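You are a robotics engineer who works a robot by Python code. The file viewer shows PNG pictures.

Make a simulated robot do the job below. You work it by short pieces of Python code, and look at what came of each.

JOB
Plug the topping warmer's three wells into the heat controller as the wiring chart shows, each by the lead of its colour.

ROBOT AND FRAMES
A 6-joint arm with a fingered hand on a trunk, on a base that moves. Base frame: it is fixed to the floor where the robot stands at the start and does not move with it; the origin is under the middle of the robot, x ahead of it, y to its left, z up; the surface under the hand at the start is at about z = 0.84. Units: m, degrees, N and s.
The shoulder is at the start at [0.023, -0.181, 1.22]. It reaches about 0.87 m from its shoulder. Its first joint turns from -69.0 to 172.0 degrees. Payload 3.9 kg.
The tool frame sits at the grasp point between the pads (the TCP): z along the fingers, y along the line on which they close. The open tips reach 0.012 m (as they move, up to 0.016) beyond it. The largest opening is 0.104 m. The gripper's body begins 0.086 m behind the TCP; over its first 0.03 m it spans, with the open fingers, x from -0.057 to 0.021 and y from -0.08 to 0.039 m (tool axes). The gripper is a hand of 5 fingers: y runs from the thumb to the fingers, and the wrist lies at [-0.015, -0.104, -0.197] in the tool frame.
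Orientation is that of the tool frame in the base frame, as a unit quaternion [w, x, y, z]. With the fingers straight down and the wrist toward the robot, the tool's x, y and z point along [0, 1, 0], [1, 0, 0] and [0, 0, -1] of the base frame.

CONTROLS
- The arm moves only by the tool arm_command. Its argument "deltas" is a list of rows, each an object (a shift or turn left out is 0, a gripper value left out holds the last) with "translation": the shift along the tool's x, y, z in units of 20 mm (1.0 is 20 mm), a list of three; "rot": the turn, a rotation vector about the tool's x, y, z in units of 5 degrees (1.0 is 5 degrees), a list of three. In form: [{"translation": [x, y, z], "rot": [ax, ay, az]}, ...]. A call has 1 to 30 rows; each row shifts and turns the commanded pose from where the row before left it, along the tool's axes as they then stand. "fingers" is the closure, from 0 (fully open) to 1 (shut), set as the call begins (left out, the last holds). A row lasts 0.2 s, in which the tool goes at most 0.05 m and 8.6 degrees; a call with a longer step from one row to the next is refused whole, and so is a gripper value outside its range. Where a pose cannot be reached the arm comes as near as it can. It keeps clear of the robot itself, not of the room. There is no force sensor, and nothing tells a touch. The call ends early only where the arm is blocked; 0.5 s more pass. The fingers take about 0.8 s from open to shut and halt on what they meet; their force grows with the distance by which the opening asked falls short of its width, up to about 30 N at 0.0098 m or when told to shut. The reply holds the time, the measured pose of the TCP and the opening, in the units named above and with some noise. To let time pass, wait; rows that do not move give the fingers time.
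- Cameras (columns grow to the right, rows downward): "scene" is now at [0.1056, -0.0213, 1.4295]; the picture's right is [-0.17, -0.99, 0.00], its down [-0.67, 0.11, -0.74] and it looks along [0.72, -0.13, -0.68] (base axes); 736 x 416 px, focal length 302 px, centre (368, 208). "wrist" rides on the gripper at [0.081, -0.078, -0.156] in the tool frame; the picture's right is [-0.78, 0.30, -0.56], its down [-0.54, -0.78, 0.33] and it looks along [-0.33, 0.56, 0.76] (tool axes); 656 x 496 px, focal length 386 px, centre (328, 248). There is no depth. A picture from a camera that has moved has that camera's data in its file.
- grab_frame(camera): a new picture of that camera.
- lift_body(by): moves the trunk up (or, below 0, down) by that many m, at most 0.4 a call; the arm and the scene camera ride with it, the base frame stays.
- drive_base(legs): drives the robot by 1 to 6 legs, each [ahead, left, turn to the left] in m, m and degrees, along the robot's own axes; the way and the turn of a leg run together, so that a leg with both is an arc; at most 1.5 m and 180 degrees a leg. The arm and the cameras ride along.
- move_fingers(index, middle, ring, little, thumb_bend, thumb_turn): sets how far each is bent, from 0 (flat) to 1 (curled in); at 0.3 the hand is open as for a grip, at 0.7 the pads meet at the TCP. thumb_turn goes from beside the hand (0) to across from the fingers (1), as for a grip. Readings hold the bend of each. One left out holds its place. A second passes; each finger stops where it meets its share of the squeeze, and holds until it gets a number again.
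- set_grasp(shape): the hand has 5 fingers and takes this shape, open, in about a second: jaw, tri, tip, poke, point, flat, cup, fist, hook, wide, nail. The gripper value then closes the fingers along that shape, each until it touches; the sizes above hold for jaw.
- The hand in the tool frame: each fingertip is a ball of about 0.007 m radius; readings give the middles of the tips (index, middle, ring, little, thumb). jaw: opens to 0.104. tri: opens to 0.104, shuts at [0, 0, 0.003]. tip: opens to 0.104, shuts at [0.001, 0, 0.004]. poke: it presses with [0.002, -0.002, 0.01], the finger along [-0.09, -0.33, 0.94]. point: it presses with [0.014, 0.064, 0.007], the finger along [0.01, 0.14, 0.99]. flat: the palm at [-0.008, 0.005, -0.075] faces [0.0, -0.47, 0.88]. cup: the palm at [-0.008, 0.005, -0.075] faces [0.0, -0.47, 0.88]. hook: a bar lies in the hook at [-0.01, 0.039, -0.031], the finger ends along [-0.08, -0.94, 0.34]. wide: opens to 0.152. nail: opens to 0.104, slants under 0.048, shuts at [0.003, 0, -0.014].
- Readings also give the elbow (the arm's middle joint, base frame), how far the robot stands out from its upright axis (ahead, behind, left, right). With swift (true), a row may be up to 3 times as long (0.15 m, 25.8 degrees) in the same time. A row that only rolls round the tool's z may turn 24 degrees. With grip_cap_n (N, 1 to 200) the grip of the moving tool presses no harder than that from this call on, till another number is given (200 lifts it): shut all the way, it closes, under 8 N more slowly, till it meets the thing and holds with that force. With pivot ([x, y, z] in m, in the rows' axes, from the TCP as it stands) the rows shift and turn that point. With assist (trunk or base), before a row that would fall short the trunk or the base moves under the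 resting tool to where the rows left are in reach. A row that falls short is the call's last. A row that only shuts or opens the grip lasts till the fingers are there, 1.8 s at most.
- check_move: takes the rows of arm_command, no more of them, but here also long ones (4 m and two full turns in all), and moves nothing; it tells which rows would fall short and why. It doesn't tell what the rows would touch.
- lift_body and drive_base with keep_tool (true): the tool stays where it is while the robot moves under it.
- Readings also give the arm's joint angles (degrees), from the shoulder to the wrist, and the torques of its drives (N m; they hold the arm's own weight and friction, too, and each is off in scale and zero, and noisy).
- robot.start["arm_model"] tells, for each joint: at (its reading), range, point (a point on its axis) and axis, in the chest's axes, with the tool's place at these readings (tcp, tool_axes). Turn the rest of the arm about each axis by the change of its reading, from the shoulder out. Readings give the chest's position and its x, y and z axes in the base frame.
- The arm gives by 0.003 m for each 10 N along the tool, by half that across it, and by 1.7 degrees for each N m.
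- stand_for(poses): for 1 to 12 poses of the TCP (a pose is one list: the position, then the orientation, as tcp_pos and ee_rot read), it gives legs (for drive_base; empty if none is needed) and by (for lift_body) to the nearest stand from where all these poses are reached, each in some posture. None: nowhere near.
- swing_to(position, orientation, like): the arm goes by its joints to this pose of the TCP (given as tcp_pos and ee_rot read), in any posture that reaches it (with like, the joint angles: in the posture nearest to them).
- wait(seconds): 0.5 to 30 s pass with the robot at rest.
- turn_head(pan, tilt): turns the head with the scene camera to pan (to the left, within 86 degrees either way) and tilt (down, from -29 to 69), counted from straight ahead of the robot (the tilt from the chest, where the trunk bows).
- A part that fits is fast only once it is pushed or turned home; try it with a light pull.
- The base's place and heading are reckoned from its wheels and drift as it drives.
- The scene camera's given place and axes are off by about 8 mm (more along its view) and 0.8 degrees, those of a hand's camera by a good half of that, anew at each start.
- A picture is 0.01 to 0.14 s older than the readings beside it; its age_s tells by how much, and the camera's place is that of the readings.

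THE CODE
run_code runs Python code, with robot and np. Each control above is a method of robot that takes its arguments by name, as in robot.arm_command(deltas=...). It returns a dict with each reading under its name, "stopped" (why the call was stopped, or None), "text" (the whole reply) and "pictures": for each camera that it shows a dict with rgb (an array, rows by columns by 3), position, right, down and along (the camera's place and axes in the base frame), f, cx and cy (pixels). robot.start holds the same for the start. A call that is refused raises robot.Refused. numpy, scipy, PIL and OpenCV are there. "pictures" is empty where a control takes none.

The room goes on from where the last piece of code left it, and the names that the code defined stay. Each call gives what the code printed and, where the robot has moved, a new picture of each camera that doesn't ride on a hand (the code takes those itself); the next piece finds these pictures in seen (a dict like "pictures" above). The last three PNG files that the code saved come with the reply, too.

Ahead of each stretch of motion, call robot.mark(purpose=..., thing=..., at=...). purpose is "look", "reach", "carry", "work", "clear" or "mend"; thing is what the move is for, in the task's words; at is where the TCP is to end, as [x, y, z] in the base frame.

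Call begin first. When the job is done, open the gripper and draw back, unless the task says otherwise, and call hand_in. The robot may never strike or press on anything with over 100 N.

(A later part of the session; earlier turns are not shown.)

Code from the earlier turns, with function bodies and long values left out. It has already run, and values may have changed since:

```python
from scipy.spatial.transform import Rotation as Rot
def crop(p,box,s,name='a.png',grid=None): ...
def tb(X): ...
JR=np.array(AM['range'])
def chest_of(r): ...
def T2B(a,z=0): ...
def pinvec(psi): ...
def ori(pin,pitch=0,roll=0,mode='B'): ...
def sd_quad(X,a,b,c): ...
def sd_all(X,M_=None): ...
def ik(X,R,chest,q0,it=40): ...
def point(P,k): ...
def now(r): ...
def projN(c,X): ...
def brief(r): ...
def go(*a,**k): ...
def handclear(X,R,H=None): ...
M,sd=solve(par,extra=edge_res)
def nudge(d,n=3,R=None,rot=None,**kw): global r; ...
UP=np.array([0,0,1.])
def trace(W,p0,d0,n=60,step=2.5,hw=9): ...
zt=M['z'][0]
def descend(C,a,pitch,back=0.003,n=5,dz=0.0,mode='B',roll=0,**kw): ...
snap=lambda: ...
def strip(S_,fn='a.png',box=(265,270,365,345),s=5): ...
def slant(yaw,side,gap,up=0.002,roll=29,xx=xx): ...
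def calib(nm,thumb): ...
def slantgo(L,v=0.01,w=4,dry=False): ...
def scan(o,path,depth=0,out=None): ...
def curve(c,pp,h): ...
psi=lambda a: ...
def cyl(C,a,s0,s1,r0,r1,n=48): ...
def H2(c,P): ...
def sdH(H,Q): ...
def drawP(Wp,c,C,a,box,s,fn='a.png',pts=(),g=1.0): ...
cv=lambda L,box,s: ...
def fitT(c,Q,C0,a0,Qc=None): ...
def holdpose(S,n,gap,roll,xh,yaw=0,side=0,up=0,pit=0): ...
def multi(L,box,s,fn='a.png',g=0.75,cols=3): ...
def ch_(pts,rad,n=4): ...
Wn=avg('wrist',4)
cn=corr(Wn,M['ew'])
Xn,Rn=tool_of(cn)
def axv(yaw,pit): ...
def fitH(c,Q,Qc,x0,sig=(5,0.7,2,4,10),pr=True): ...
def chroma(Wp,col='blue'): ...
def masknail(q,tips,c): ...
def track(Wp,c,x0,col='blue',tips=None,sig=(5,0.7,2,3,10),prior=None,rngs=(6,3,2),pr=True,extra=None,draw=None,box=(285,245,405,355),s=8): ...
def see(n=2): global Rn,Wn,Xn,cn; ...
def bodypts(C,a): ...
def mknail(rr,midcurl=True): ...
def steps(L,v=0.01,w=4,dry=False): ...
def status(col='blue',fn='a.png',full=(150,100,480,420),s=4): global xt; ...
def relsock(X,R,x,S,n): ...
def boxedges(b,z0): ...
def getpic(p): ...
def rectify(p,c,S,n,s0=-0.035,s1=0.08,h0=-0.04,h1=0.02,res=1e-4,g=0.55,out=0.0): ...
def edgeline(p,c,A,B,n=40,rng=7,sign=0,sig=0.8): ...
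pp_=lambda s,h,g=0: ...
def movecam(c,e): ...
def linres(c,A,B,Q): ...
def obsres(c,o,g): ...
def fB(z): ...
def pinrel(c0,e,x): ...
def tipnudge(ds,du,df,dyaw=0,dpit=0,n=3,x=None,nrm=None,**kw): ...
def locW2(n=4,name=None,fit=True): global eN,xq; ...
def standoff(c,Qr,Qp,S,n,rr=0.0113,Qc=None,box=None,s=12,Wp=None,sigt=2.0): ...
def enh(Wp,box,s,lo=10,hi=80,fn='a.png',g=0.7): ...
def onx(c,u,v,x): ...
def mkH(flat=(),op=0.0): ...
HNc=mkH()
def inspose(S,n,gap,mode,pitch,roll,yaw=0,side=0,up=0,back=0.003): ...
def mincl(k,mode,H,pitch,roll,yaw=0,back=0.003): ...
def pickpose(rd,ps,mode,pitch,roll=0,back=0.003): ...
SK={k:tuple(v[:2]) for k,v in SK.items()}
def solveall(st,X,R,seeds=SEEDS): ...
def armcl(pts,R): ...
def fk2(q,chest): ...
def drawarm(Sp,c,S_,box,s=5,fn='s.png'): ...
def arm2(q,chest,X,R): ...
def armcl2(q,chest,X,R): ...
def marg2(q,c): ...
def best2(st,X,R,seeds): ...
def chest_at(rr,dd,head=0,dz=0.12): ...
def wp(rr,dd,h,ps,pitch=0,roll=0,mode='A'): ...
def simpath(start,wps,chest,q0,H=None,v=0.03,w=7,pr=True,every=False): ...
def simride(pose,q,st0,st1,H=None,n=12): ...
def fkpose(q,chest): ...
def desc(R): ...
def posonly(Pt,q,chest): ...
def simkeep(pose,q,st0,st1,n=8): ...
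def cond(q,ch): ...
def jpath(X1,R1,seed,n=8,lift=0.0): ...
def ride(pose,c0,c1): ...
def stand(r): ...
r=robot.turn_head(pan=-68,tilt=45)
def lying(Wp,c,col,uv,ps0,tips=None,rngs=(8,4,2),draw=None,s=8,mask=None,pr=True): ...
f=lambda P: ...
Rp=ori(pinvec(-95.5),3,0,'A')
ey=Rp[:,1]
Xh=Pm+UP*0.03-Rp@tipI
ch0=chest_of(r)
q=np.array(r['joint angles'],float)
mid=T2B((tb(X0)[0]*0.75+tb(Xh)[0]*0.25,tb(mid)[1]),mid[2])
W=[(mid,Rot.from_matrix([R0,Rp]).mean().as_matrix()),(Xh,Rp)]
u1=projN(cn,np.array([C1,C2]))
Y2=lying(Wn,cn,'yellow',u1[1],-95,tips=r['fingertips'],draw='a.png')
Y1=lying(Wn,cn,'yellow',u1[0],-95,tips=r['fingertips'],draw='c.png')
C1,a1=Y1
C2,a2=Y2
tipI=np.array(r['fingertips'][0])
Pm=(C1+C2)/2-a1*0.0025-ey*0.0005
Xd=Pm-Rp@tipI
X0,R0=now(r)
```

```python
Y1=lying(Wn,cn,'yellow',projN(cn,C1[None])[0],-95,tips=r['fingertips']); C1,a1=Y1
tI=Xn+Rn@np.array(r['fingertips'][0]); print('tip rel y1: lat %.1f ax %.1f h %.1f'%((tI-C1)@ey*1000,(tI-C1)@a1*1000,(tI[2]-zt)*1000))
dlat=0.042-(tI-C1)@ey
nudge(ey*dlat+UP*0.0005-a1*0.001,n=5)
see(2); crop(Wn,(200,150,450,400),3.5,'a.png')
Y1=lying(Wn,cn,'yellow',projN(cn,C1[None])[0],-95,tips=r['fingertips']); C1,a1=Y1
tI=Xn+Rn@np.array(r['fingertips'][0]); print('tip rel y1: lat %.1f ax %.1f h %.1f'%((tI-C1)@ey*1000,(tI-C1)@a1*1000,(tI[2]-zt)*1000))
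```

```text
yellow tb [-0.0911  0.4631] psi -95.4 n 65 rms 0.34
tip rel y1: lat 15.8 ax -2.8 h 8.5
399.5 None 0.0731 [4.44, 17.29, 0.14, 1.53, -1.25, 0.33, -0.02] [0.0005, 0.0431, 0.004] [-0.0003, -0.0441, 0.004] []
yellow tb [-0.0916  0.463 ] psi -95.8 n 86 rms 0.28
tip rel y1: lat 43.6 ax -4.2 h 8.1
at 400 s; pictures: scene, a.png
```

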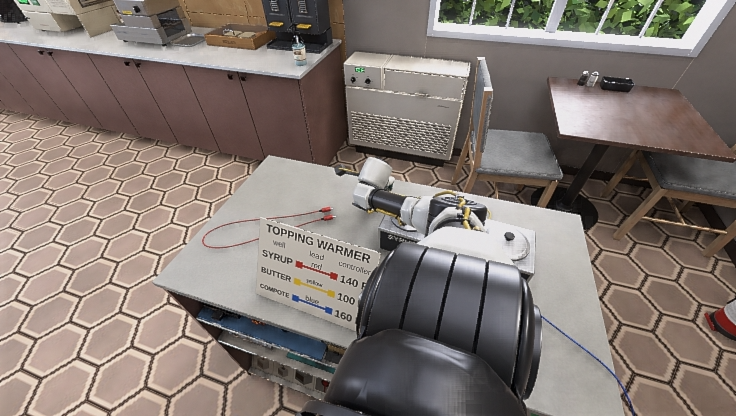

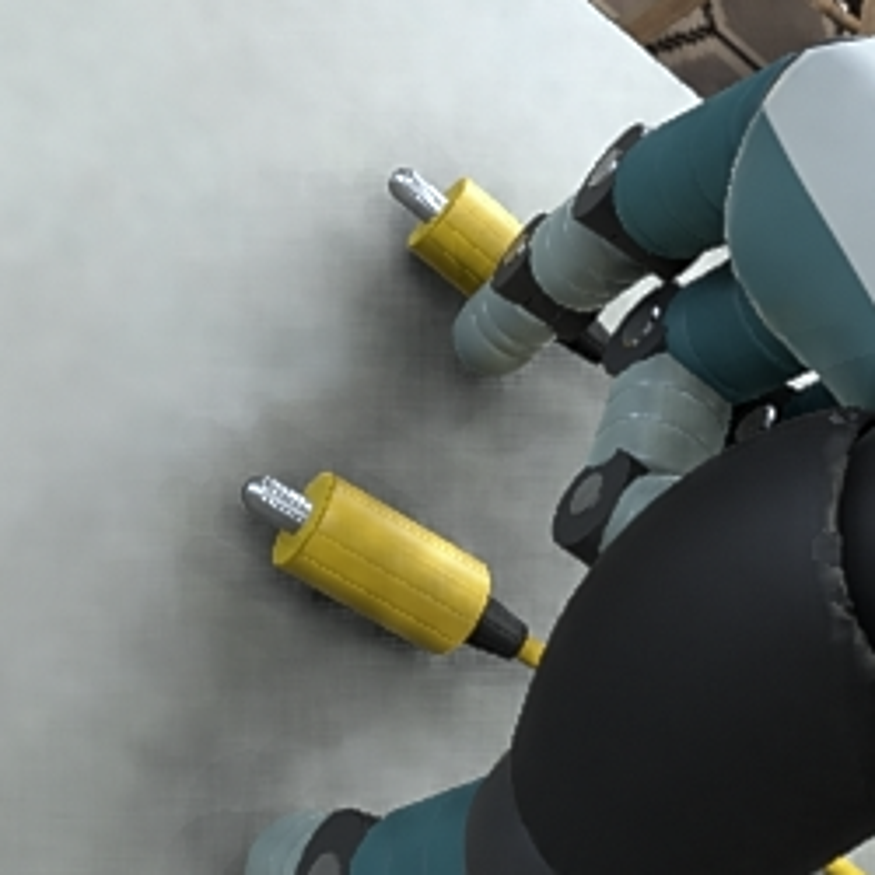

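```python
Xp=C1-a1*0.002-Rp@np.array([0.003,0,-0.0143]); Xp[2]=0.8357+0.003
robot.mark(purpose='reach',thing='yellow lead (BUTTER plug)',at=[float(x) for x in Xp])
d=Xp-Xn; print((d*1000).round(1))
rows=[{'translation':list(map(float,Rn.T@v_/0.02))} for v_ in [d*np.array([.5,.5,0]),d*np.array([.5,.5,0]),d*UP*0.3,d*UP*0.4,d*UP*0.3]]
r=robot.arm_command(deltas=rows,fingers=0.75); brief(r); print(r['fingertips'])
see(3); crop(Wn,(230,170,430,400),4,'a.png')
Y1=lying(Wn,cn,'yellow',projN(cn,C1[None])[0],-95,tips=r['fingertips'],draw='b.png'); C1,a1=Y1
def intool(C,a): 
    b=Rn.T@a; print('plug in tool',(Rn.T@(C-Xn)*1000).round(1),'yaw %.1f pit %.1f'%(np.degrees(np.arctan2(b[1],b[0])),np.degrees(np.arcsin(b[2]))),'TCP z %.4f'%Xn[2])
intool(C1,a1)
```

```text
[  0.3  -0.7 -15.7]
{'stopped': None, 'time_s': 402.0, 'tcp_pos': [0.4524, -0.2486, 0.8394], 'ee_rot': [-0.022, -0.646, 0.763, -0.019], 'opening': 0.0254, 'bend': [0.71, 0.93, 0.95, 0.96, 0.5, 1.0], 'joint angles': [-3.0, 52.3, 0.0, 54.5, 21.5, -45.5, 73.8], 'joint torques': [4.1, 17.71, 0.22, 2.12, -1.22, 0.33, 0.06], 'chest position': [1.2625, -0.1938, 1.3414]}
!! ["joints allow a turn about the tool's z of: [40.0, -30.0]"]
[[0.0024, 0.0194, -0.0141], [-0.0091, -0.0043, -0.0477], [-0.0249, -0.0074, -0.0544], [-0.0357, -0.0083, -0.0609], [0.0022, -0.0208, -0.015]]
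yellow tb [-0.092   0.4604] psi -94.4 n 89 rms 0.31
plug in tool [  5.3  -1.4 -10.7] yaw 1.0 pit 3.5 TCP z 0.8386
at 402 s; pictures: scene, a.png, b.png
```

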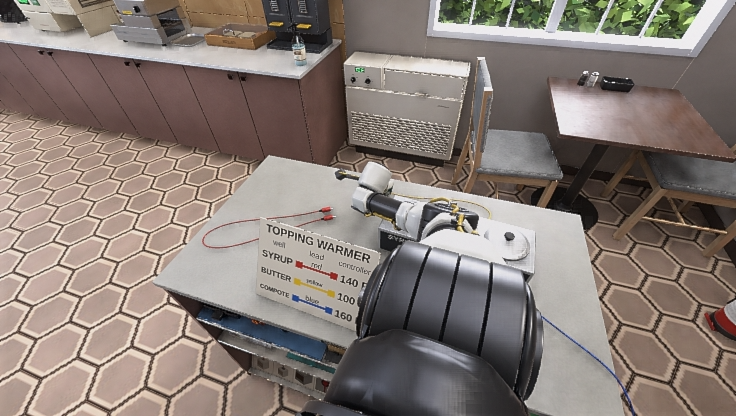

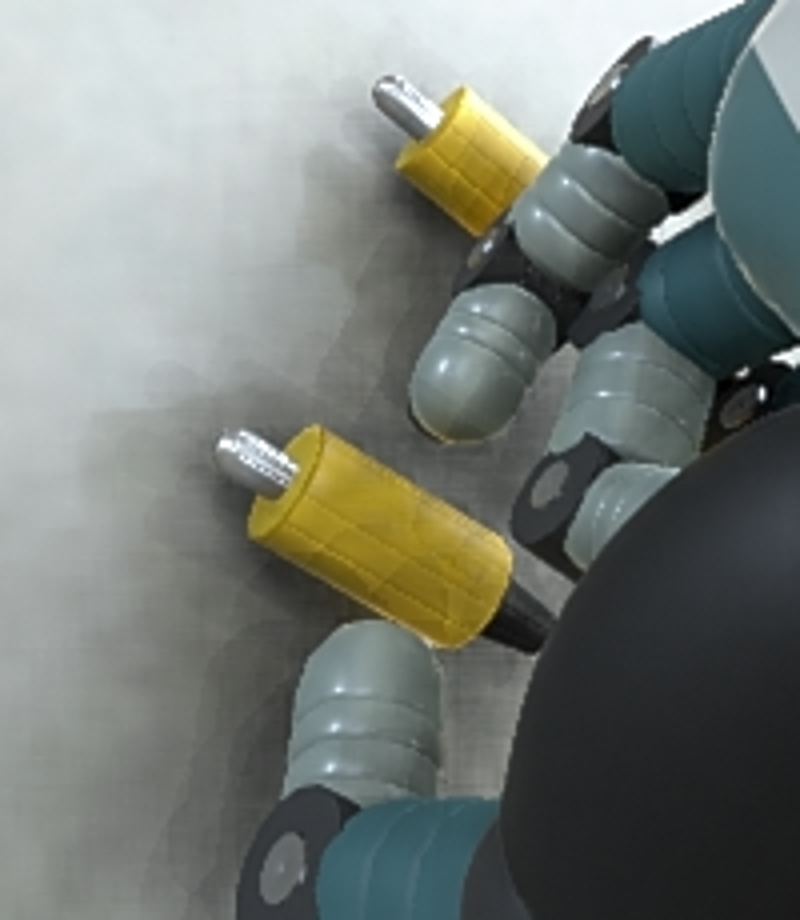

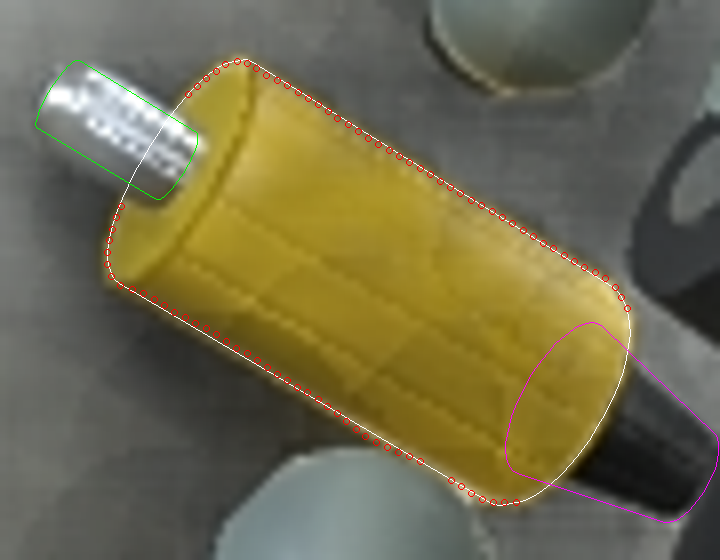

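```python
nudge(-UP*(Xn[2]-0.8355)-Rn[:,1]*0.0005+Rn[:,0]*0.0003,n=2)
see(2); print(Xn); 
Y1=lying(Wn,cn,'yellow',projN(cn,C1[None])[0],-95,tips=r['fingertips']); intool(*Y1)
crop(Wn,(230,170,430,400),4,'a.png')
```

```text
402.8 None 0.0254 [4.87, 17.03, 0.11, 1.78, -1.15, 0.38, 0.01] [0.0024, 0.0194, -0.0141] [0.0022, -0.0208, -0.015] []
[ 0.4535 -0.2483  0.8365]
yellow tb [-0.0913  0.4618] psi -93.9 n 93 rms 0.45
plug in tool [  4.6  -0.7 -12.9] yaw 1.7 pit 3.5 TCP z 0.8365
at 403 s; pictures: scene, a.png
```

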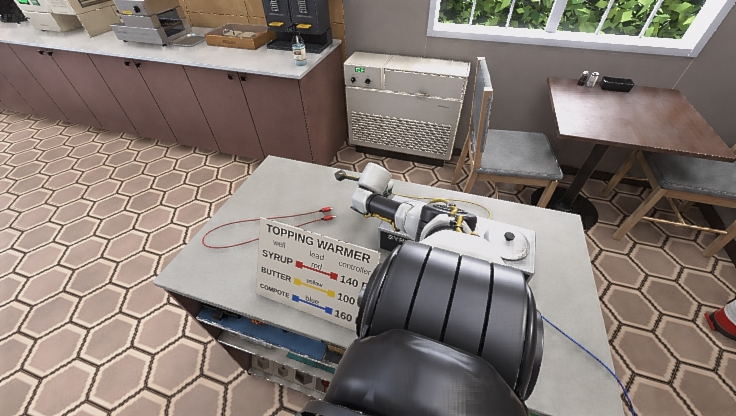

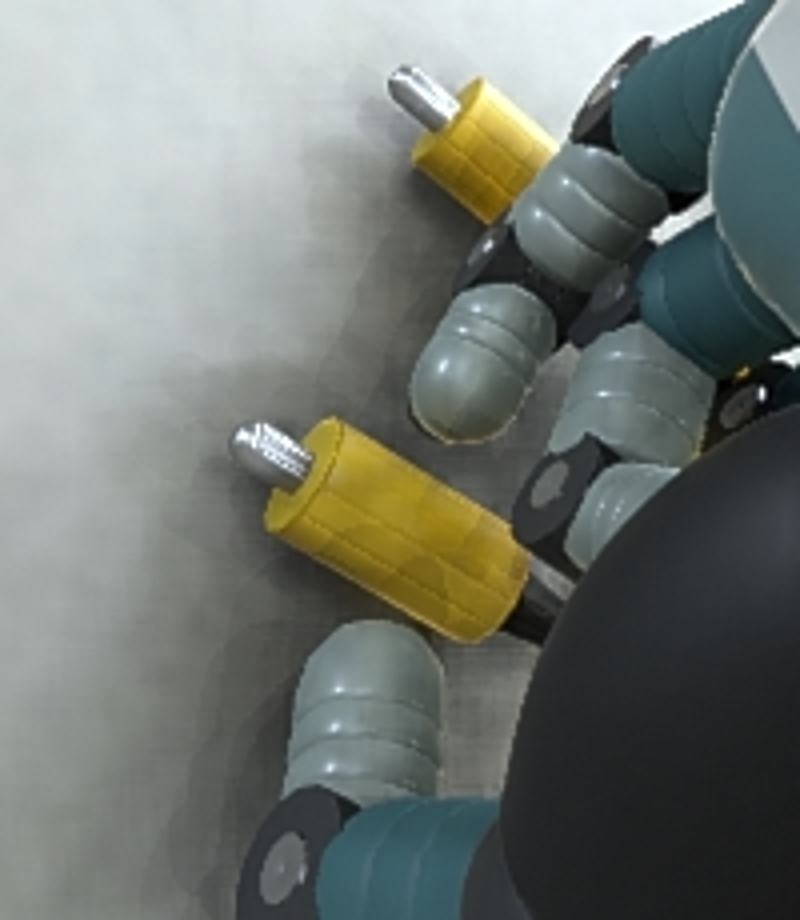

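```python
nudge(-UP*0.0013,n=1)
r=robot.arm_command(deltas=[{}],fingers=1.0,grip_cap_n=12); brief(r); print(r['fingertips'])
see(3); crop(Wn,(230,170,430,400),4,'a.png')
xq=track(Wn,cn,[5,-0.7,-13.5,178,3],col='yellow',tips=r['fingertips'],draw='b.png',box=(280,250,390,350))
```

```text
403.1 None 0.0254 [5.05, 17.23, 0.17, 1.82, -1.24, 0.38, 0.03] [0.0024, 0.0194, -0.0141] [0.0022, -0.0208, -0.015] []
{'stopped': None, 'time_s': 404.6, 'tcp_pos': [0.4521, -0.2489, 0.8339], 'ee_rot': [-0.022, -0.646, 0.763, -0.019], 'opening': 0.0093, 'bend': [0.74, 0.96, 0.98, 1.0, 0.5, 1.0], 'joint angles': [-2.0, 51.6, 0.0, 53.3, 20.9, -45.0, 73.3], 'joint torques': [4.52, 17.16, 0.24, 2.11, -1.16, 0.28, 0.04], 'chest position': [1.2625, -0.1937, 1.3415]}
!! ["joints allow a turn about the tool's z of: [30.0, -30.0]"]
[[0.0028, 0.0109, -0.0136], [-0.0085, -0.0045, -0.0521], [-0.0257, -0.0073, -0.0597], [-0.0363, -0.0079, -0.0657], [0.0035, -0.0135, -0.0161]]
x [  5.24  -0.88 -14.28 180.1    7.72] n 48 rms 0.34 dir -151.7 len 57.6
at 405 s; pictures: scene, a.png, b.png
```

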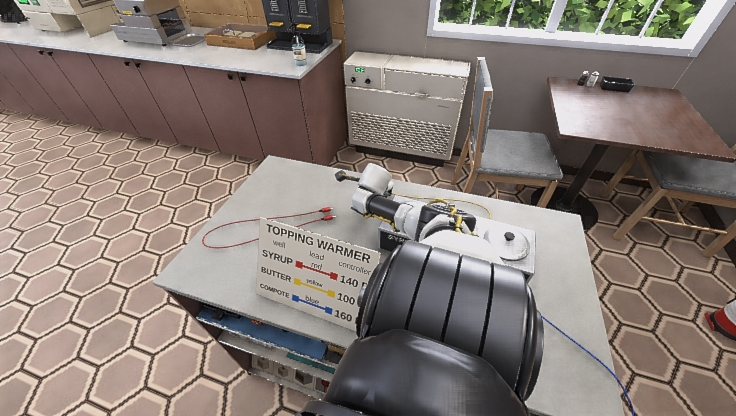

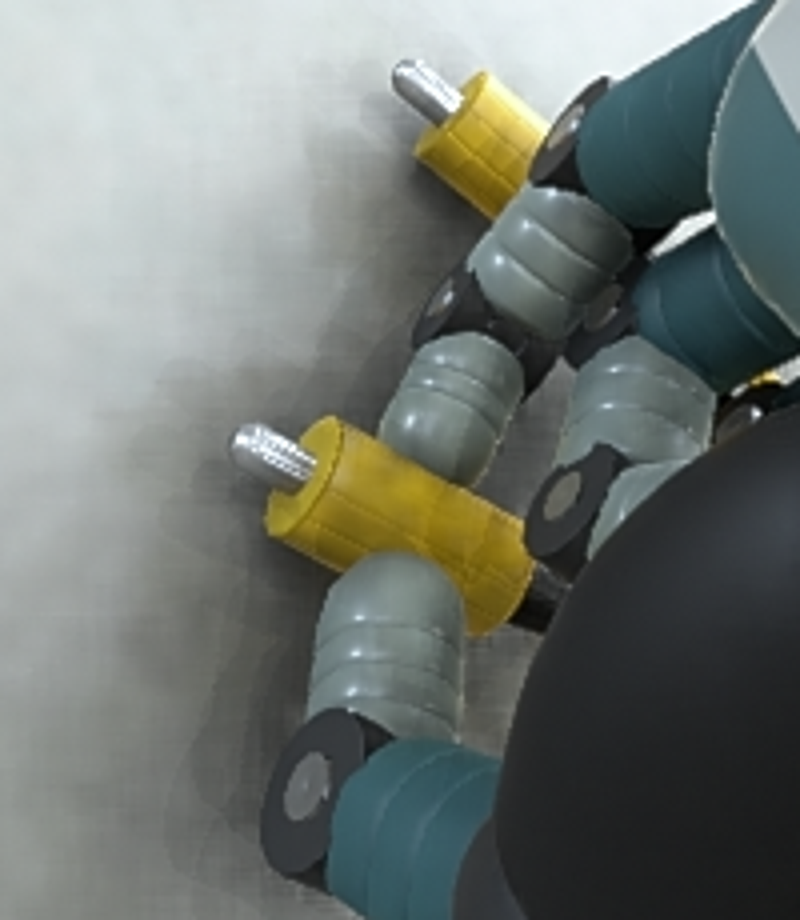

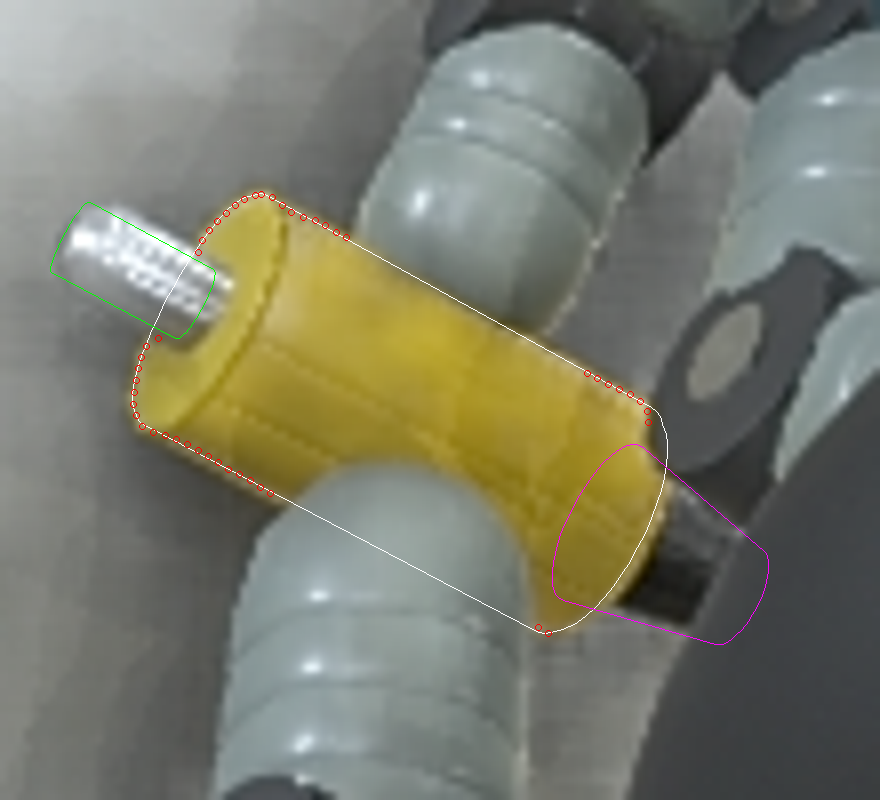

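```python
stN=stand(r); stW=(0.35,-0.31,90); chN=chest_of(r); q=np.array(r['joint angles'],float); pose=now(r)
HO=wp(-0.12,0.345,0.095,-97,0,-6)
W1=[(pose[0]+UP*0.03,pose[1]),wp(-0.105,0.42,0.075,-96,2,-2),HO]
p1,q1=simpath(pose,W1,chN,q)
q2=simkeep(HO,q1,stN,stW)
chW=chest_at(*stW)
W2=[wp(-0.10,0.32,.10,-165,0,-18),wp(-0.07,0.27,.09,-205,0,-18),wp(-0.02,0.24,.085,-240,0,-15),wp(0.05,0.228,.08,-275,0,-12),wp(0.11,0.228,.07,-310,0,-10)]
INS=inspose(*SK['ws1'],0.004,'A',-2,-9,yaw=-2,back=0.002)
p3,q3=simpath(HO,W2+[(INS[0]+UP*0.04,INS[1]),INS],chW,q2,every=True)
```

```text
n 9 err 0.0 arm (0.039, 'warmer', 'j7', 0) hand (-4, 'thumb', 'table', 0) 
 qmin [-37.  51.   0.  50.  21. -59.  71.] qmax [  1.  81.   0.  96.  40. -44. 108.] dq 9.0 end [-37.  81.   0.  96.  40. -58. 108.]
keep arm (0.055, 'chart', 'bracket') end [-66. 134.   0.  67.  95. -25. 114.] 144.7
0 [-0.117  0.344] 0.082 [-66 134   0  67  95 -25 114] (0.127, 'chart', 'j7') (74, 'little', 'warmer') 144.7
1 [-0.116  0.344] 0.083 [-66 133   0  67  95 -24 111] (0.129, 'chart', 'j7') (74, 'little', 'warmer') 142.4
2 [-0.116  0.344] 0.084 [-66 132   0  67  95 -21 105] (0.133, 'chart', 'j7') (76, 'little', 'warmer') 138.1
3 [-0.114  0.343] 0.085 [-66 132   0  67  97 -19  96] (0.138, 'chart', 'j7') (78, 'little', 'warmer') 133.4
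4 [-0.113  0.342] 0.086 [-66 131   0  67 102 -16  85] (0.143, 'chart', 'j7') (80, 'little', 'warmer') 129.7
5 [-0.111  0.34 ] 0.087 [-66 131   0  66 110 -14  71] (0.147, 'chart', 'j7') (78, 'thumb', 'warmer') 126.8
6 [-0.108  0.338] 0.087 [-66 132   0  65 122 -13  54] (0.151, 'chart', 'j7') (73, 'thumb', 'warmer') 124.6
7 [-0.106  0.335] 0.087 [-66 133   0  62 140 -13  30] (0.154, 'chart', 'j7') (69, 'thumb', 'warmer') 125.7
8 [-0.104  0.332] 0.087 [-66 134   0  56 164 -19   2] (0.16, 'chart', 'j7') (65, 'thumb', 'warmer') 138.0
9 [-0.101  0.329] 0.088 [-66 134   0  56 164 -20  -7] (0.161, 'chart', 'j7') (61, 'thumb', 'warmer') 130.1
10 [-0.098  0.325] 0.088 [-66 134   0  56 164 -21 -16] (0.162, 'chart', 'j7') (57, 'thumb', 'warmer') 125.1
11 [-0.095  0.322] 0.088 [-66 134   0  56 164 -23 -25] (0.163, 'chart', 'j7') (53, 'thumb', 'warmer') 123.6
12 [-0.092  0.316] 0.087 [-66 133   0  57 164 -24 -34] (0.16, 'chart', 'j7') (49, 'thumb', 'warmer') 120.6
13 [-0.088  0.309] 0.085 [-66 133   0  58 164 -24 -43] (0.155, 'chart', 'j7') (44, 'thumb', 'warmer') 118.4
14 [-0.083  0.3  ] 0.083 [-66 133   0  59 164 -25 -51] (0.148, 'chart', 'j7') (38, 'thumb', 'warmer') 117.1
15 [-0.078  0.29 ] 0.081 [-66 133   0  60 164 -26 -59] (0.14, 'chart', 'j7') (32, 'thumb', 'warmer') 116.6
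16 [-0.072  0.281] 0.079 [-66 133   0  62 164 -27 -67] (0.133, 'chart', 'j7') (26, 'thumb', 'warmer') 116.6
17 [-0.067  0.273] 0.077 [-66 133   0  63 164 -29 -74] (0.127, 'chart', 'j7') (21, 'thumb', 'warmer') 117.1
18 [-0.06   0.266] 0.076 [-66 133   0  64 164 -31 -82] (0.123, 'chart', 'j7') (15, 'thumb', 'warmer') 117.6
19 [-0.051  0.26 ] 0.075 [-66 132   0  64 164 -33 -90] (0.119, 'chart', 'j7') (9, 'thumb', 'warmer') 117.1
20 [-0.042  0.254] 0.074 [-66 131   0  65 164 -35 -98] (0.116, 'chart', 'j7') (5, 'thumb', 'warmer') 115.7
21 [-0.031  0.249] 0.073 [ -66  131    0   66  164  -37 -105] (0.113, 'chart', 'j7') (5, 'thumb', 'warmer') 113.4
22 [-0.021  0.244] 0.072 [ -66  130    0   67  164  -40 -112] (0.111, 'chart', 'j7') (6, 'thumb', 'warmer') 110.2
23 [-0.009  0.24 ] 0.071 [ -66  129    0   67  164  -42 -118] (0.109, 'chart', 'j7') (8, 'thumb', 'warmer') 106.3
24 [0.004 0.237] 0.071 [ -66  128    0   68  164  -45 -124] (0.107, 'chart', 'j7') (8, 'thumb', 'warmer') 100.1
25 [0.018 0.234] 0.07 [ -66  127    0   68  164  -47 -130] (0.106, 'chart', 'j7') (8, 'thumb', 'warmer') 92.1
26 [0.031 0.232] 0.069 [ -66  126    0   69  164  -49 -136] (0.104, 'chart', 'j7') (8, 'thumb', 'warmer') 82.7
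27 [0.045 0.231] 0.068 [ -66  126    0   70  164  -51 -142] (0.102, 'chart', 'j7') (8, 'thumb', 'warmer') 72.7
28 [0.057 0.229] 0.066 [ -66  125    0   71  164  -52 -146] (0.099, 'chart', 'j7') (8, 'thumb', 'warmer') 62.5
29 [0.069 0.228] 0.063 [ -66  125    0   73  164  -53 -151] (0.095, 'chart', 'j7') (8, 'thumb', 'warmer') 52.6
30 [0.08  0.228] 0.061 [ -66  124    0   75  164  -53 -155] (0.09, 'chart', 'j7') (8, 'thumb', 'warmer') 43.6
31 [0.092 0.227] 0.059 [ -66  123    0   77  164  -53 -159] (0.086, 'chart', 'j7') (8, 'thumb', 'warmer') 37.8
32 [0.103 0.228] 0.057 [ -66  122    0   79  158  -52 -161] (0.083, 'chart', 'j7') (5, 'index', 'ctrl') 27.1
33 [0.114 0.229] 0.057 [ -66  120    0   83  150  -52 -162] (0.08, 'chart', 'bracket') (5, 'index', 'ctrl') 6.4
34 [0.127 0.23 ] 0.059 [ -62  115    0   88  139  -53 -161] (0.075, 'chart', 'bracket') (9, 'thumb', 'warmer') 0.0
35 [0.141 0.232] 0.06 [ -56  108    0   93  124  -57 -158] (0.077, 'chart', 'bracket') (6, 'ring', 'ctrl') 0.0
36 [0.154 0.234] 0.062 [ -45   95    0   97  106  -69 -155] (0.08, 'chart', 'bracket') (9, 'ring', 'ctrl') 3.5
37 [0.164 0.236] 0.064 [ -46   96    0  100  103  -68 -157] (0.073, 'chart', 'bracket') (11, 'thumb', 'warmer') 16.9
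38 [0.171 0.237] 0.065 [ -33   79    0  101   86  -87 -160] (0.064, 'chart', 'bracket') (13, 'thumb', 'warmer') 22.8
39 [0.173 0.237] 0.064 [ -33   78    0  102   83  -88 -164] (0.062, 'chart', 'bracket') (16, 'thumb', 'warmer') 24.6
40 [0.173 0.237] 0.041 [ -44   88    0  101   89  -74 -166] (0.068, 'chart', 'bracket') (1, 'little', 'ctrl') 2.2
41 [0.173 0.237] 0.025 [ -34   75    0   98   79  -86 -168] (0.059, 'chart', 'bracket') (0, 'little', 'ctrl') 0.0
n 42 err 144.7 arm (0.059, 'chart', 'bracket', 41) hand (0, 'little', 'ctrl', 41) 
 qmin [ -66.   75.    0.   56.   79.  -88. -168.] qmax [-33. 134.   0. 102. 164. -13. 114.] dq 28.0 end [ -34.   75.    0.   98.   79.  -86. -168.]
at 405 s; pictures: none, as the robot has not moved
```

```python
S,n=SK['ws1']
res=[]
for sr in (0.33,0.36,0.39,0.42,0.45,0.5,0.55):
  for hd in (80,85,90,95,100,105,110,115):
    ch=chest_at(sr,-0.31,hd)
    for roll in (-25,-18,-10,0):
        X,R=inspose(S,n,0.003,'A',-1,roll,yaw=0,back=0.002)
        q,e,_=ik(X,R,ch,[-25,70,0,95,70,-90,-160],60)
        if e>1: continue
        q2,e2,_=ik(X+UP*0.04,R,ch,q,60)
        X3,R3=inspose(S,n,-0.008,'A',2,roll,yaw=0,back=0.002); q3,e3,_=ik(X3,R3,ch,q,60)
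        if e2>1 or e3>1: continue
        c=min(armcl2(q,ch,X,R),armcl2(q3,ch,X3,R3))
        res.append((min(marg2(q,c[0]),marg2(q2,c[0]),marg2(q3,c[0])),sr,hd,roll,q.round().astype(int),q2.round().astype(int),q3.round().astype(int),c))
res.sort(key=lambda t:-t[0])
for t in res[:25]: print(np.round(t[0],2),*t[1:])
print(JR)
```

```text
-0.5 0.42 90 -18 [ -18   63    0   95   65  -93 -172] [ -31   81    0  101   82  -80 -166] [ -17   62    0   94   62  -93 -171] (0.074, 'warmer', 'j7')
-0.5 0.45 90 -25 [ -17   62    0   95   63  -87 -172] [ -28   79    0  101   78  -76 -165] [ -16   61    0   94   60  -88 -171] (0.076, 'warmer', 'j7')
-0.91 0.42 100 0 [ -22   66    0   85   74 -102 -172] [ -43   89    0   91   99  -83 -169] [ -22   65    0   84   71 -103 -171] (0.025, 'chart', 'bracket')
[[ -66.  170.]
 [ -23.  147.]
 [   0.    0.]
 [   2.  144.]
 [-164.  164.]
 [-115.  115.]
 [-172.  172.]]
at 405 s; pictures: none, as the robot has not moved
```

```python
import time
t0=time.time(); res=[]
for sd_ in (-0.31,-0.34,-0.38):
 for sr in (0.3,0.35,0.4,0.45,0.5,0.55,0.6):
  for hd in (80,90,100,110,120,130):
    ch=chest_at(sr,sd_,hd)
    for roll in (-30,-22,-14,-6):
        X,R=inspose(S,n,0.002,'A',-1,roll,yaw=-2,back=0.002)
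        q,e,_=ik(X,R,ch,[-25,70,0,95,70,-90,-160],40)
        if e>1: continue
        q2,e2,_=ik(X+UP*0.03,R,ch,q,40)
        if e2>1: continue
        c=armcl2(q,ch,X,R)
        res.append((min(marg2(q,c[0]),marg2(q2,c[0])),sr,sd_,hd,roll,q.round().astype(int),q2.round().astype(int),c))
res.sort(key=lambda t:-t[0])
for t in res[:25]: print(np.round(t[0],2),*t[1:])
print(time.time()-t0)
for roll in (-30,-22,-14,-6):
  for yaw in (-4,-2,0):
    o=[]
    for gap,pit in ((0.002,-1),(-0.008,2)):
        X,R=inspose(S,n,gap,'A',pit,roll,yaw=yaw,back=0.002); h=handclear(X,R,HNc)
        o.append(sorted([(v[1],k,v[0]) for k,v in h.items()])[:3])
    print(roll,yaw,o)
```

```text
-0.15 0.55 -0.31 100 -30 [ -18   66    0   85   70  -77 -169] [ -27   78    0   90   81  -69 -165] (0.077, 'ctrl', 'j7')
-0.3 0.4 -0.31 90 -14 [ -19   63    0   94   67  -95 -170] [ -27   76    0   99   78  -87 -166] (0.07, 'chart', 'bracket')
-0.37 0.45 -0.31 100 -6 [ -19   66    0   84   74  -99 -171] [ -29   78    0   89   87  -91 -168] (0.045, 'chart', 'bracket')
-0.5 0.3 -0.31 80 -14 [ -24   64    0  103   64  -94 -172] [ -38   85    0  108   80  -78 -165] (0.068, 'chart', 'bracket')
6.2299230098724365
-30 -4 [[(-8, 'palm', 'ctrl'), (-4, 'little', 'ctrl'), (9, 'ring', 'ctrl')], [(-4, 'palm', 'ctrl'), (1, 'little', 'ctrl'), (1, 'thumb', 'warmer')]]
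-30 -2 [[(-7, 'palm', 'ctrl'), (-3, 'little', 'ctrl'), (9, 'thumb', 'warmer')], [(-3, 'palm', 'ctrl'), (2, 'little', 'ctrl'), (2, 'thumb', 'warmer')]]
-30 0 [[(-6, 'palm', 'ctrl'), (-2, 'little', 'ctrl'), (10, 'thumb', 'warmer')], [(-1, 'palm', 'ctrl'), (2, 'thumb', 'warmer'), (4, 'index', 'warmer')]]
-22 -4 [[(-2, 'little', 'ctrl'), (-2, 'palm', 'ctrl'), (8, 'thumb', 'warmer')], [(0, 'palm', 'ctrl'), (0, 'thumb', 'warmer'), (4, 'little', 'ctrl')]]
-22 -2 [[(-2, 'little', 'ctrl'), (-2, 'palm', 'ctrl'), (8, 'thumb', 'warmer')], [(1, 'palm', 'ctrl'), (1, 'thumb', 'warmer'), (5, 'little', 'ctrl')]]
-22 0 [[(-1, 'little', 'ctrl'), (-1, 'palm', 'ctrl'), (9, 'thumb', 'warmer')], [(2, 'palm', 'ctrl'), (2, 'thumb', 'warmer'), (5, 'index', 'warmer')]]
-14 -4 [[(0, 'little', 'ctrl'), (3, 'palm', 'ctrl'), (6, 'thumb', 'warmer')], [(-1, 'thumb', 'warmer'), (5, 'palm', 'ctrl'), (6, 'little', 'ctrl')]]
-14 -2 [[(1, 'little', 'ctrl'), (3, 'palm', 'ctrl'), (7, 'thumb', 'warmer')], [(0, 'thumb', 'warmer'), (5, 'palm', 'ctrl'), (6, 'index', 'warmer')]]
-14 0 [[(1, 'little', 'ctrl'), (3, 'palm', 'ctrl'), (8, 'thumb', 'warmer')], [(1, 'thumb', 'warmer'), (5, 'index', 'warmer'), (5, 'palm', 'ctrl')]]
-6 -4 [[(2, 'little', 'ctrl'), (5, 'thumb', 'warmer'), (7, 'palm', 'ctrl')], [(-2, 'thumb', 'warmer'), (7, 'index', 'warmer'), (8, 'little', 'ctrl')]]
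-6 -2 [[(2, 'little', 'ctrl'), (7, 'palm', 'ctrl'), (7, 'thumb', 'warmer')], [(-1, 'thumb', 'warmer'), (6, 'index', 'warmer'), (8, 'palm', 'ctrl')]]
-6 0 [[(2, 'little', 'ctrl'), (7, 'palm', 'ctrl'), (8, 'thumb', 'warmer')], [(0, 'thumb', 'warmer'), (5, 'index', 'warmer'), (9, 'little', 'ctrl')]]
at 405 s; pictures: none, as the robot has not moved
```

```python
t0=time.time(); res=[]
for dz in (0.12,0.04,-0.04):
 for sr in (0.25,0.3,0.35,0.4,0.45,0.5,0.55,0.6):
  for hd in (80,85,90,95,100,105,110,115,120):
    ch=chest_at(sr,-0.31,hd,dz)
    for roll in (-16,-8,0):
        X,R=inspose(S,n,0.002,'A',-1,roll,yaw=-1,back=0.002)
        q,e,_=ik(X,R,ch,[-25,70,0,95,70,-90,-160],40)
        if e>1 or q[1]>82: continue
        c=armcl2(q,ch,X,R)
        if c[0]<0.015: continue
        res.append((q[6],dz,sr,hd,roll,q.round().astype(int),c))
res.sort(key=lambda t:-t[0])
for t in res[:30]: print(np.round(t[0],1),*t[1:])
print(time.time()-t0)
```

```text
-165.5 -0.04 0.4 80 -16 [   0   74    0  109   80 -113 -165] (0.075, 'warmer', 'j7')
-165.7 0.04 0.45 90 -16 [ -18   80    0  100   83  -91 -166] (0.075, 'warmer', 'j7')
-165.9 -0.04 0.5 95 -8 [  -1   78    0   93   85 -115 -166] (0.057, 'chart', 'bracket')
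-167.4 0.04 0.5 95 -16 [ -12   76    0   93   80  -96 -167] (0.075, 'warmer', 'j7')
-167.8 0.12 0.3 90 0 [ -39   76    0   99   80  -89 -168] (0.031, 'chart', 'bracket')
-168.0 0.04 0.35 85 0 [ -13   70    0  101   76 -115 -168] (0.03, 'chart', 'bracket')
-168.0 0.12 0.25 85 0 [ -43   78    0  103   79  -87 -168] (0.03, 'chart', 'bracket')
-168.3 0.12 0.35 95 0 [ -36   74    0   94   82  -91 -168] (0.03, 'chart', 'bracket')
-168.3 0.12 0.35 90 -8 [ -31   72    0   98   75  -90 -168] (0.054, 'chart', 'bracket')
-168.4 0.04 0.3 80 0 [ -16   72    0  106   76 -113 -168] (0.03, 'chart', 'bracket')
-168.6 0.12 0.3 85 -8 [ -34   73    0  102   74  -88 -169] (0.054, 'chart', 'bracket')
-168.8 0.12 0.4 95 -8 [ -28   71    0   93   76  -91 -169] (0.054, 'chart', 'bracket')
-169.5 0.12 0.4 100 0 [ -31   72    0   88   82  -94 -170] (0.029, 'chart', 'bracket')
-169.5 0.12 0.25 80 -8 [ -38   75    0  105   72  -86 -170] (0.053, 'chart', 'bracket')
-169.7 0.12 0.4 90 -16 [ -23   66    0   96   69  -90 -170] (0.075, 'warmer', 'j7')
-170.1 0.04 0.55 100 -16 [  -6   72    0   85   77 -101 -170] (0.075, 'warmer', 'j7')
-170.1 0.12 0.35 85 -16 [ -26   67    0  101   68  -89 -170] (0.075, 'warmer', 'j7')
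-170.2 0.12 0.45 100 -8 [ -24   69    0   86   77  -93 -170] (0.052, 'chart', 'bracket')
-170.2 0.12 0.45 95 -16 [ -20   66    0   90   70  -91 -170] (0.075, 'warmer', 'j7')
-171.3 0.12 0.3 80 -16 [ -29   68    0  105   66  -88 -171] (0.075, 'warmer', 'j7')
-171.3 0.04 0.55 105 -8 [ -12   76    0   79   84 -102 -171] (0.051, 'chart', 'bracket')
-171.7 0.12 0.45 105 0 [ -27   70    0   80   82  -97 -172] (0.027, 'chart', 'bracket')
-171.8 0.12 0.55 110 -16 [ -32   77    0   77   90  -76 -172] (0.075, 'warmer', 'j7')
-171.9 0.12 0.5 100 -16 [ -16   65    0   83   71  -92 -172] (0.075, 'warmer', 'j7')
11.367969036102295
at 405 s; pictures: none, as the robot has not moved
```

```python
stW=(0.35,-0.31,90.5); chW=chest_at(*stW); chN=chest_of(r); qN=np.array(r['joint angles'],float)
res=[]
for rr in (-0.11,-0.13,-0.15):
 for dd in (0.35,0.38,0.41):
  for ps in (-100,-115,-130):
   for roll in (0,-8,-16):
    P=wp(rr,dd,0.07,ps,0,roll)
    qa,ea,_=ik(*P,chN,qN,40); 
    if ea>1: continue
    qb,eb,_=ik(*P,chW,[20,45,0,40,0,-70,60],40)
    if eb>1: continue
    ca=armcl2(qa,chN,*P); cb=armcl2(qb,chW,*P)
    res.append((min(marg2(qa,ca[0]),marg2(qb,cb[0])),(rr,dd,ps,roll),qa.round().astype(int),qb.round().astype(int),ca,cb))
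res.sort(key=lambda t:-t[0])
for t in res[:14]: print(np.round(t[0],1),*t[1:])
```

```text
1.2 (-0.15, 0.35, -130, 0) [-28  68   0  88  28 -40  71] [ 36  38   0  38  13 -48  29] (0.053, 'chart', 'bracket') (0.037, 'chart', 'fore')
1.2 (-0.13, 0.35, -115, 0) [-31  68   0  91  24 -50  89] [ 31  37   0  44   4 -56  50] (0.038, 'chart', 'bracket') (0.024, 'chart', 'fore')
1.0 (-0.15, 0.35, -115, 0) [-20  61   0  88  22 -55  79] [ 40  35   0  32   0 -51  48] (0.033, 'chart', 'bracket') (0.025, 'chart', 'bracket')
0.9 (-0.11, 0.35, -100, -8) [-29  71   0  91  37 -59  95] [ 38  37   0  37   4 -65  58] (0.053, 'chart', 'bracket') (0.039, 'chart', 'fore')
0.8 (-0.11, 0.38, -100, 0) [-25  66   0  87  25 -59  94] [ 39  37   0  30  -4 -56  62] (0.051, 'chart', 'bracket') (0.033, 'chart', 'fore')
0.8 (-0.13, 0.35, -115, -8) [-26  69   0  89  38 -53  77] [ 42  37   0  30   8 -57  40] (0.06, 'chart', 'bracket') (0.048, 'chart', 'fore')
0.8 (-0.13, 0.38, -130, 0) [-34  72   0  84  32 -32  73] [ 38  41   0  31  17 -44  23] (0.083, 'chart', 'bracket') (0.052, 'chart', 'fore')
0.4 (-0.13, 0.35, -130, -8) [-33  76   0  88  44 -39  66] [ 40  40   0  33  19 -54  22] (0.075, 'chart', 'bracket') (0.054, 'chart', 'fore')
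0.4 (-0.11, 0.38, -115, 0) [-40  76   0  87  26 -40  96] [ 32  40   0  40   8 -52  47] (0.071, 'chart', 'bracket') (0.039, 'chart', 'fore')
0.4 (-0.13, 0.38, -115, 0) [-25  66   0  85  27 -48  81] [ 42  38   0  26   2 -46  44] (0.063, 'chart', 'bracket') (0.042, 'chart', 'fore')
0.3 (-0.11, 0.35, -100, 0) [-30  67   0  93  23 -62 100] [ 30  36   0  45  -3 -64  66] (0.026, 'chart', 'bracket') (0.014, 'chart', 'bracket')
0.3 (-0.13, 0.35, -100, 0) [-19  60   0  90  20 -66  91] [ 38  34   0  34  -7 -59  65] (0.022, 'chart', 'bracket') (0.014, 'chart', 'bracket')
0.0 (-0.13, 0.35, -130, 0) [-46  80   0  89  21 -29  94] [ 28  40   0  48  16 -51  32] (0.068, 'chart', 'bracket') (0.036, 'chart', 'fore')
-0.7 (-0.13, 0.35, -100, -8) [-18  63   0  88  33 -66  85] [ 52  35   0  15  -3 -55  57] (0.05, 'chart', 'bracket') (0.046, 'chart', 'bracket')
at 405 s; pictures: none, as the robot has not moved
```

```python
def addplug(H,x=(5.2,-0.9,-14.3,180,0)):
    C=np.array(x[:3])/1000; a=axv(x[3],x[4]); L=[[*(C+a*t),0.0075] for t in (-0.007,0,0.007)]+[[*(C+a*0.0195),0.0023]]+[[*(C-a*t),0.003] for t in (0.02,0.026,0.032)]
    return np.vstack([H[0],np.array(L)]),list(H[1])+['plug']*3+['pin']+['cord']*3
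HP=addplug(HNc)
pose=now(r); HO=wp(-0.125,0.35,0.07,-118,0,-6)
W1=[(pose[0]+UP*0.028,pose[1]),wp(-0.112,0.42,0.06,-104,2,-2),HO]
p1,q1=simpath(pose,W1,chN,qN,H=HP)
q2=simkeep(HO,q1,stN,stW)
INS=inspose(*SK['ws1'],0.003,'A',-1,-8,yaw=-2,back=0.002)
W2=[wp(-0.115,0.305,.07,-165,0,-14),wp(-0.08,0.26,.07,-210,0,-16),wp(-0.02,0.235,.07,-250,0,-14),wp(0.04,0.225,.065,-290,0,-12),wp(0.085,0.228,.05,-330,0,-10),wp(0.12,0.24,.041,-350,0,-8),INS]
p3,q3=simpath(HO,W2,chW,q2,H=HP,every=True)
print(psi(-SK['ws1'][1]))
```

```text
n 9 err 0.0 arm (0.039, 'warmer', 'j7', 0) hand (-4, 'thumb', 'table', 0) 
 qmin [-33.  51.   0.  50.  21. -51.  71.] qmax [  1.  74.   0.  90.  36. -44.  83.] dq 8.0 end [-33.  74.   0.  90.  36. -46.  83.]
keep arm (0.038, 'chart', 'fore') end [ 36.  39.   0.  39.  11. -58.  40.] 0.0
0 [-0.122  0.35 ] 0.057 [ 36  39   0  39  11 -58  40] (0.041, 'chart', 'fore') (62, 'index', 'table') 0.0
1 [-0.121  0.348] 0.057 [ 35  39   0  40  13 -58  37] (0.042, 'chart', 'fore') (62, 'index', 'table') 0.0
2 [-0.12   0.343] 0.057 [ 34  40   0  42  17 -58  31] (0.046, 'chart', 'fore') (61, 'index', 'table') 0.0
3 [-0.119  0.338] 0.057 [ 33  41   0  44  22 -59  24] (0.05, 'chart', 'fore') (61, 'index', 'table') 0.0
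4 [-0.118  0.331] 0.057 [ 32  41   0  45  26 -60  16] (0.054, 'chart', 'fore') (59, 'camera', 'chart') 0.0
5 [-0.116  0.325] 0.057 [ 32  42   0  46  30 -61   8] (0.058, 'chart', 'fore') (56, 'camera', 'chart') 0.0
6 [-0.114  0.319] 0.057 [ 33  42   0  46  34 -62   0] (0.062, 'chart', 'fore') (54, 'camera', 'chart') 0.0
7 [-0.113  0.313] 0.057 [ 33  43   0  45  38 -64  -8] (0.065, 'chart', 'fore') (52, 'camera', 'chart') 0.0
8 [-0.111  0.306] 0.057 [ 34  43   0  44  40 -66 -16] (0.068, 'chart', 'fore') (51, 'camera', 'chart') 0.0
9 [-0.108  0.299] 0.057 [ 34  43   0  46  43 -67 -23] (0.07, 'chart', 'fore') (49, 'camera', 'chart') 0.0
10 [-0.104  0.293] 0.057 [ 33  44   0  47  46 -69 -29] (0.072, 'chart', 'fore') (48, 'camera', 'chart') 0.0
11 [-0.099  0.286] 0.057 [ 31  44   0  49  49 -71 -35] (0.074, 'chart', 'fore') (45, 'thumb', 'warmer') 0.0
12 [-0.094  0.28 ] 0.057 [ 30  45   0  51  51 -73 -41] (0.076, 'chart', 'fore') (40, 'thumb', 'warmer') 0.0
13 [-0.088  0.273] 0.057 [ 29  45   0  53  54 -76 -46] (0.078, 'chart', 'fore') (35, 'thumb', 'warmer') 0.0
14 [-0.082  0.267] 0.058 [ 28  46   0  55  56 -78 -52] (0.08, 'chart', 'fore') (31, 'thumb', 'warmer') 0.0
15 [-0.075  0.262] 0.058 [ 27  46   0  56  58 -80 -58] (0.083, 'chart', 'fore') (26, 'thumb', 'warmer') 0.0
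16 [-0.067  0.257] 0.057 [ 25  47   0  58  61 -82 -63] (0.087, 'chart', 'fore') (20, 'thumb', 'warmer') 0.0
17 [-0.058  0.252] 0.057 [ 23  48   0  61  64 -84 -68] (0.09, 'chart', 'fore') (14, 'thumb', 'warmer') 0.0
18 [-0.047  0.248] 0.057 [ 20  49   0  63  67 -85 -73] (0.093, 'chart', 'fore') (8, 'thumb', 'warmer') 0.0
19 [-0.036  0.244] 0.057 [ 18  51   0  65  69 -87 -79] (0.096, 'chart', 'fore') (5, 'thumb', 'warmer') 0.0
20 [-0.026  0.24 ] 0.057 [ 16  52   0  67  72 -89 -84] (0.098, 'chart', 'bracket') (5, 'thumb', 'warmer') 0.0
21 [-0.016  0.237] 0.057 [ 14  52   0  69  73 -91 -90] (0.096, 'chart', 'j7') (6, 'thumb', 'warmer') 0.0
22 [-0.006  0.234] 0.057 [ 13  53   0  70  75 -93 -95] (0.094, 'chart', 'j7') (7, 'thumb', 'warmer') 0.0
23 [0.004 0.232] 0.056 [  11   54    0   71   76  -95 -100] (0.091, 'chart', 'j7') (8, 'thumb', 'warmer') 0.0
24 [0.014 0.23 ] 0.055 [  10   54    0   73   76  -97 -106] (0.088, 'chart', 'j7') (9, 'thumb', 'warmer') 0.0
25 [0.024 0.228] 0.054 [   8   55    0   74   77  -98 -111] (0.085, 'chart', 'j7') (9, 'thumb', 'warmer') 0.0
26 [0.033 0.227] 0.053 [   7   55    0   76   77 -100 -117] (0.082, 'chart', 'j7') (10, 'thumb', 'warmer') 0.0
27 [0.041 0.226] 0.051 [   6   55    0   77   76 -102 -122] (0.079, 'chart', 'j7') (10, 'thumb', 'warmer') 0.0
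28 [0.049 0.225] 0.049 [   5   55    0   78   74 -104 -128] (0.074, 'chart', 'j7') (12, 'thumb', 'warmer') 0.0
29 [0.056 0.224] 0.047 [   4   54    0   79   73 -106 -134] (0.07, 'chart', 'j7') (14, 'thumb', 'warmer') 0.0
30 [0.063 0.224] 0.044 [   3   54    0   80   71 -108 -140] (0.065, 'chart', 'j7') (16, 'thumb', 'warmer') 0.0
31 [0.071 0.224] 0.041 [   2   54    0   81   69 -109 -146] (0.057, 'chart', 'bracket') (17, 'thumb', 'warmer') 0.0
32 [0.079 0.226] 0.038 [   0   54    0   83   67 -109 -151] (0.05, 'chart', 'bracket') (18, 'thumb', 'warmer') 0.0
33 [0.088 0.229] 0.035 [  -2   54    0   84   64 -110 -158] (0.042, 'chart', 'bracket') (17, 'thumb', 'warmer') 0.0
34 [0.099 0.232] 0.032 [  -4   54    0   85   62 -110 -164] (0.034, 'chart', 'bracket') (15, 'thumb', 'warmer') 0.0
35 [0.113 0.236] 0.029 [  -8   55    0   88   61 -109 -169] (0.027, 'chart', 'bracket') (10, 'pin', 'warmer') 0.0
36 [0.134 0.239] 0.027 [ -15   60    0   91   65 -104 -170] (0.03, 'chart', 'bracket') (2, 'little', 'ctrl') 0.0
37 [0.16  0.239] 0.026 [ -26   68    0   96   73  -94 -168] (0.044, 'chart', 'bracket') (1, 'little', 'ctrl') 0.0
38 [0.174 0.239] 0.025 [ -33   74    0   98   78  -87 -167] (0.055, 'chart', 'bracket') (1, 'little', 'ctrl') 0.1
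n 39 err 0.1 arm (0.027, 'chart', 'bracket', 35) hand (1, 'little', 'ctrl', 37) 
 qmin [ -33.   39.    0.   39.   11. -110. -170.] qmax [ 36.  74.   0.  98.  78. -58.  40.] dq 11.0 end [ -33.   74.    0.   98.   78.  -87. -167.]
4.297352146944291
at 405 s; pictures: none, as the robot has not moved
```

```python
_sd_all0=globals().get('_sd_all0',sd_all)
def sd_all(X,M_=None):
    m=M_ or M; o=_sd_all0(X,M_); o['chart']=np.minimum(o['chart'],sd_quad(X,point(m,'chBL'),point(m,'chBR'),point(m,'chTL'))-0.002); return o
robot.mark(purpose='carry',thing='yellow lead (BUTTER plug)',at=[float(x) for x in HO[0]])
nudge(UP*0.032,n=4)
see(3); crop(Wn,(230,170,430,400),4,'a.png'); print(r['fingertips'])
xq=track(Wn,cn,[5.2,-0.9,-14.3,180,3],col='yellow',tips=r['fingertips'],draw='b.png',box=(280,250,390,350))
```

```text
406.0 None 0.0086 [4.56, 17.23, 0.29, 1.38, -1.11, 0.3, 0.0] [0.0035, 0.0111, -0.0136] [0.0035, -0.0135, -0.0161] []
[[0.0035, 0.0111, -0.0136], [-0.0092, -0.0019, -0.0575], [-0.025, -0.0042, -0.0656], [-0.0373, -0.0061, -0.0694], [0.0035, -0.0135, -0.0161]]
x [  5.19  -0.93 -13.36 180.88   6.77] n 50 rms 0.32 dir -152.0 len 57.0
at 406 s; pictures: scene, a.png, b.png
```

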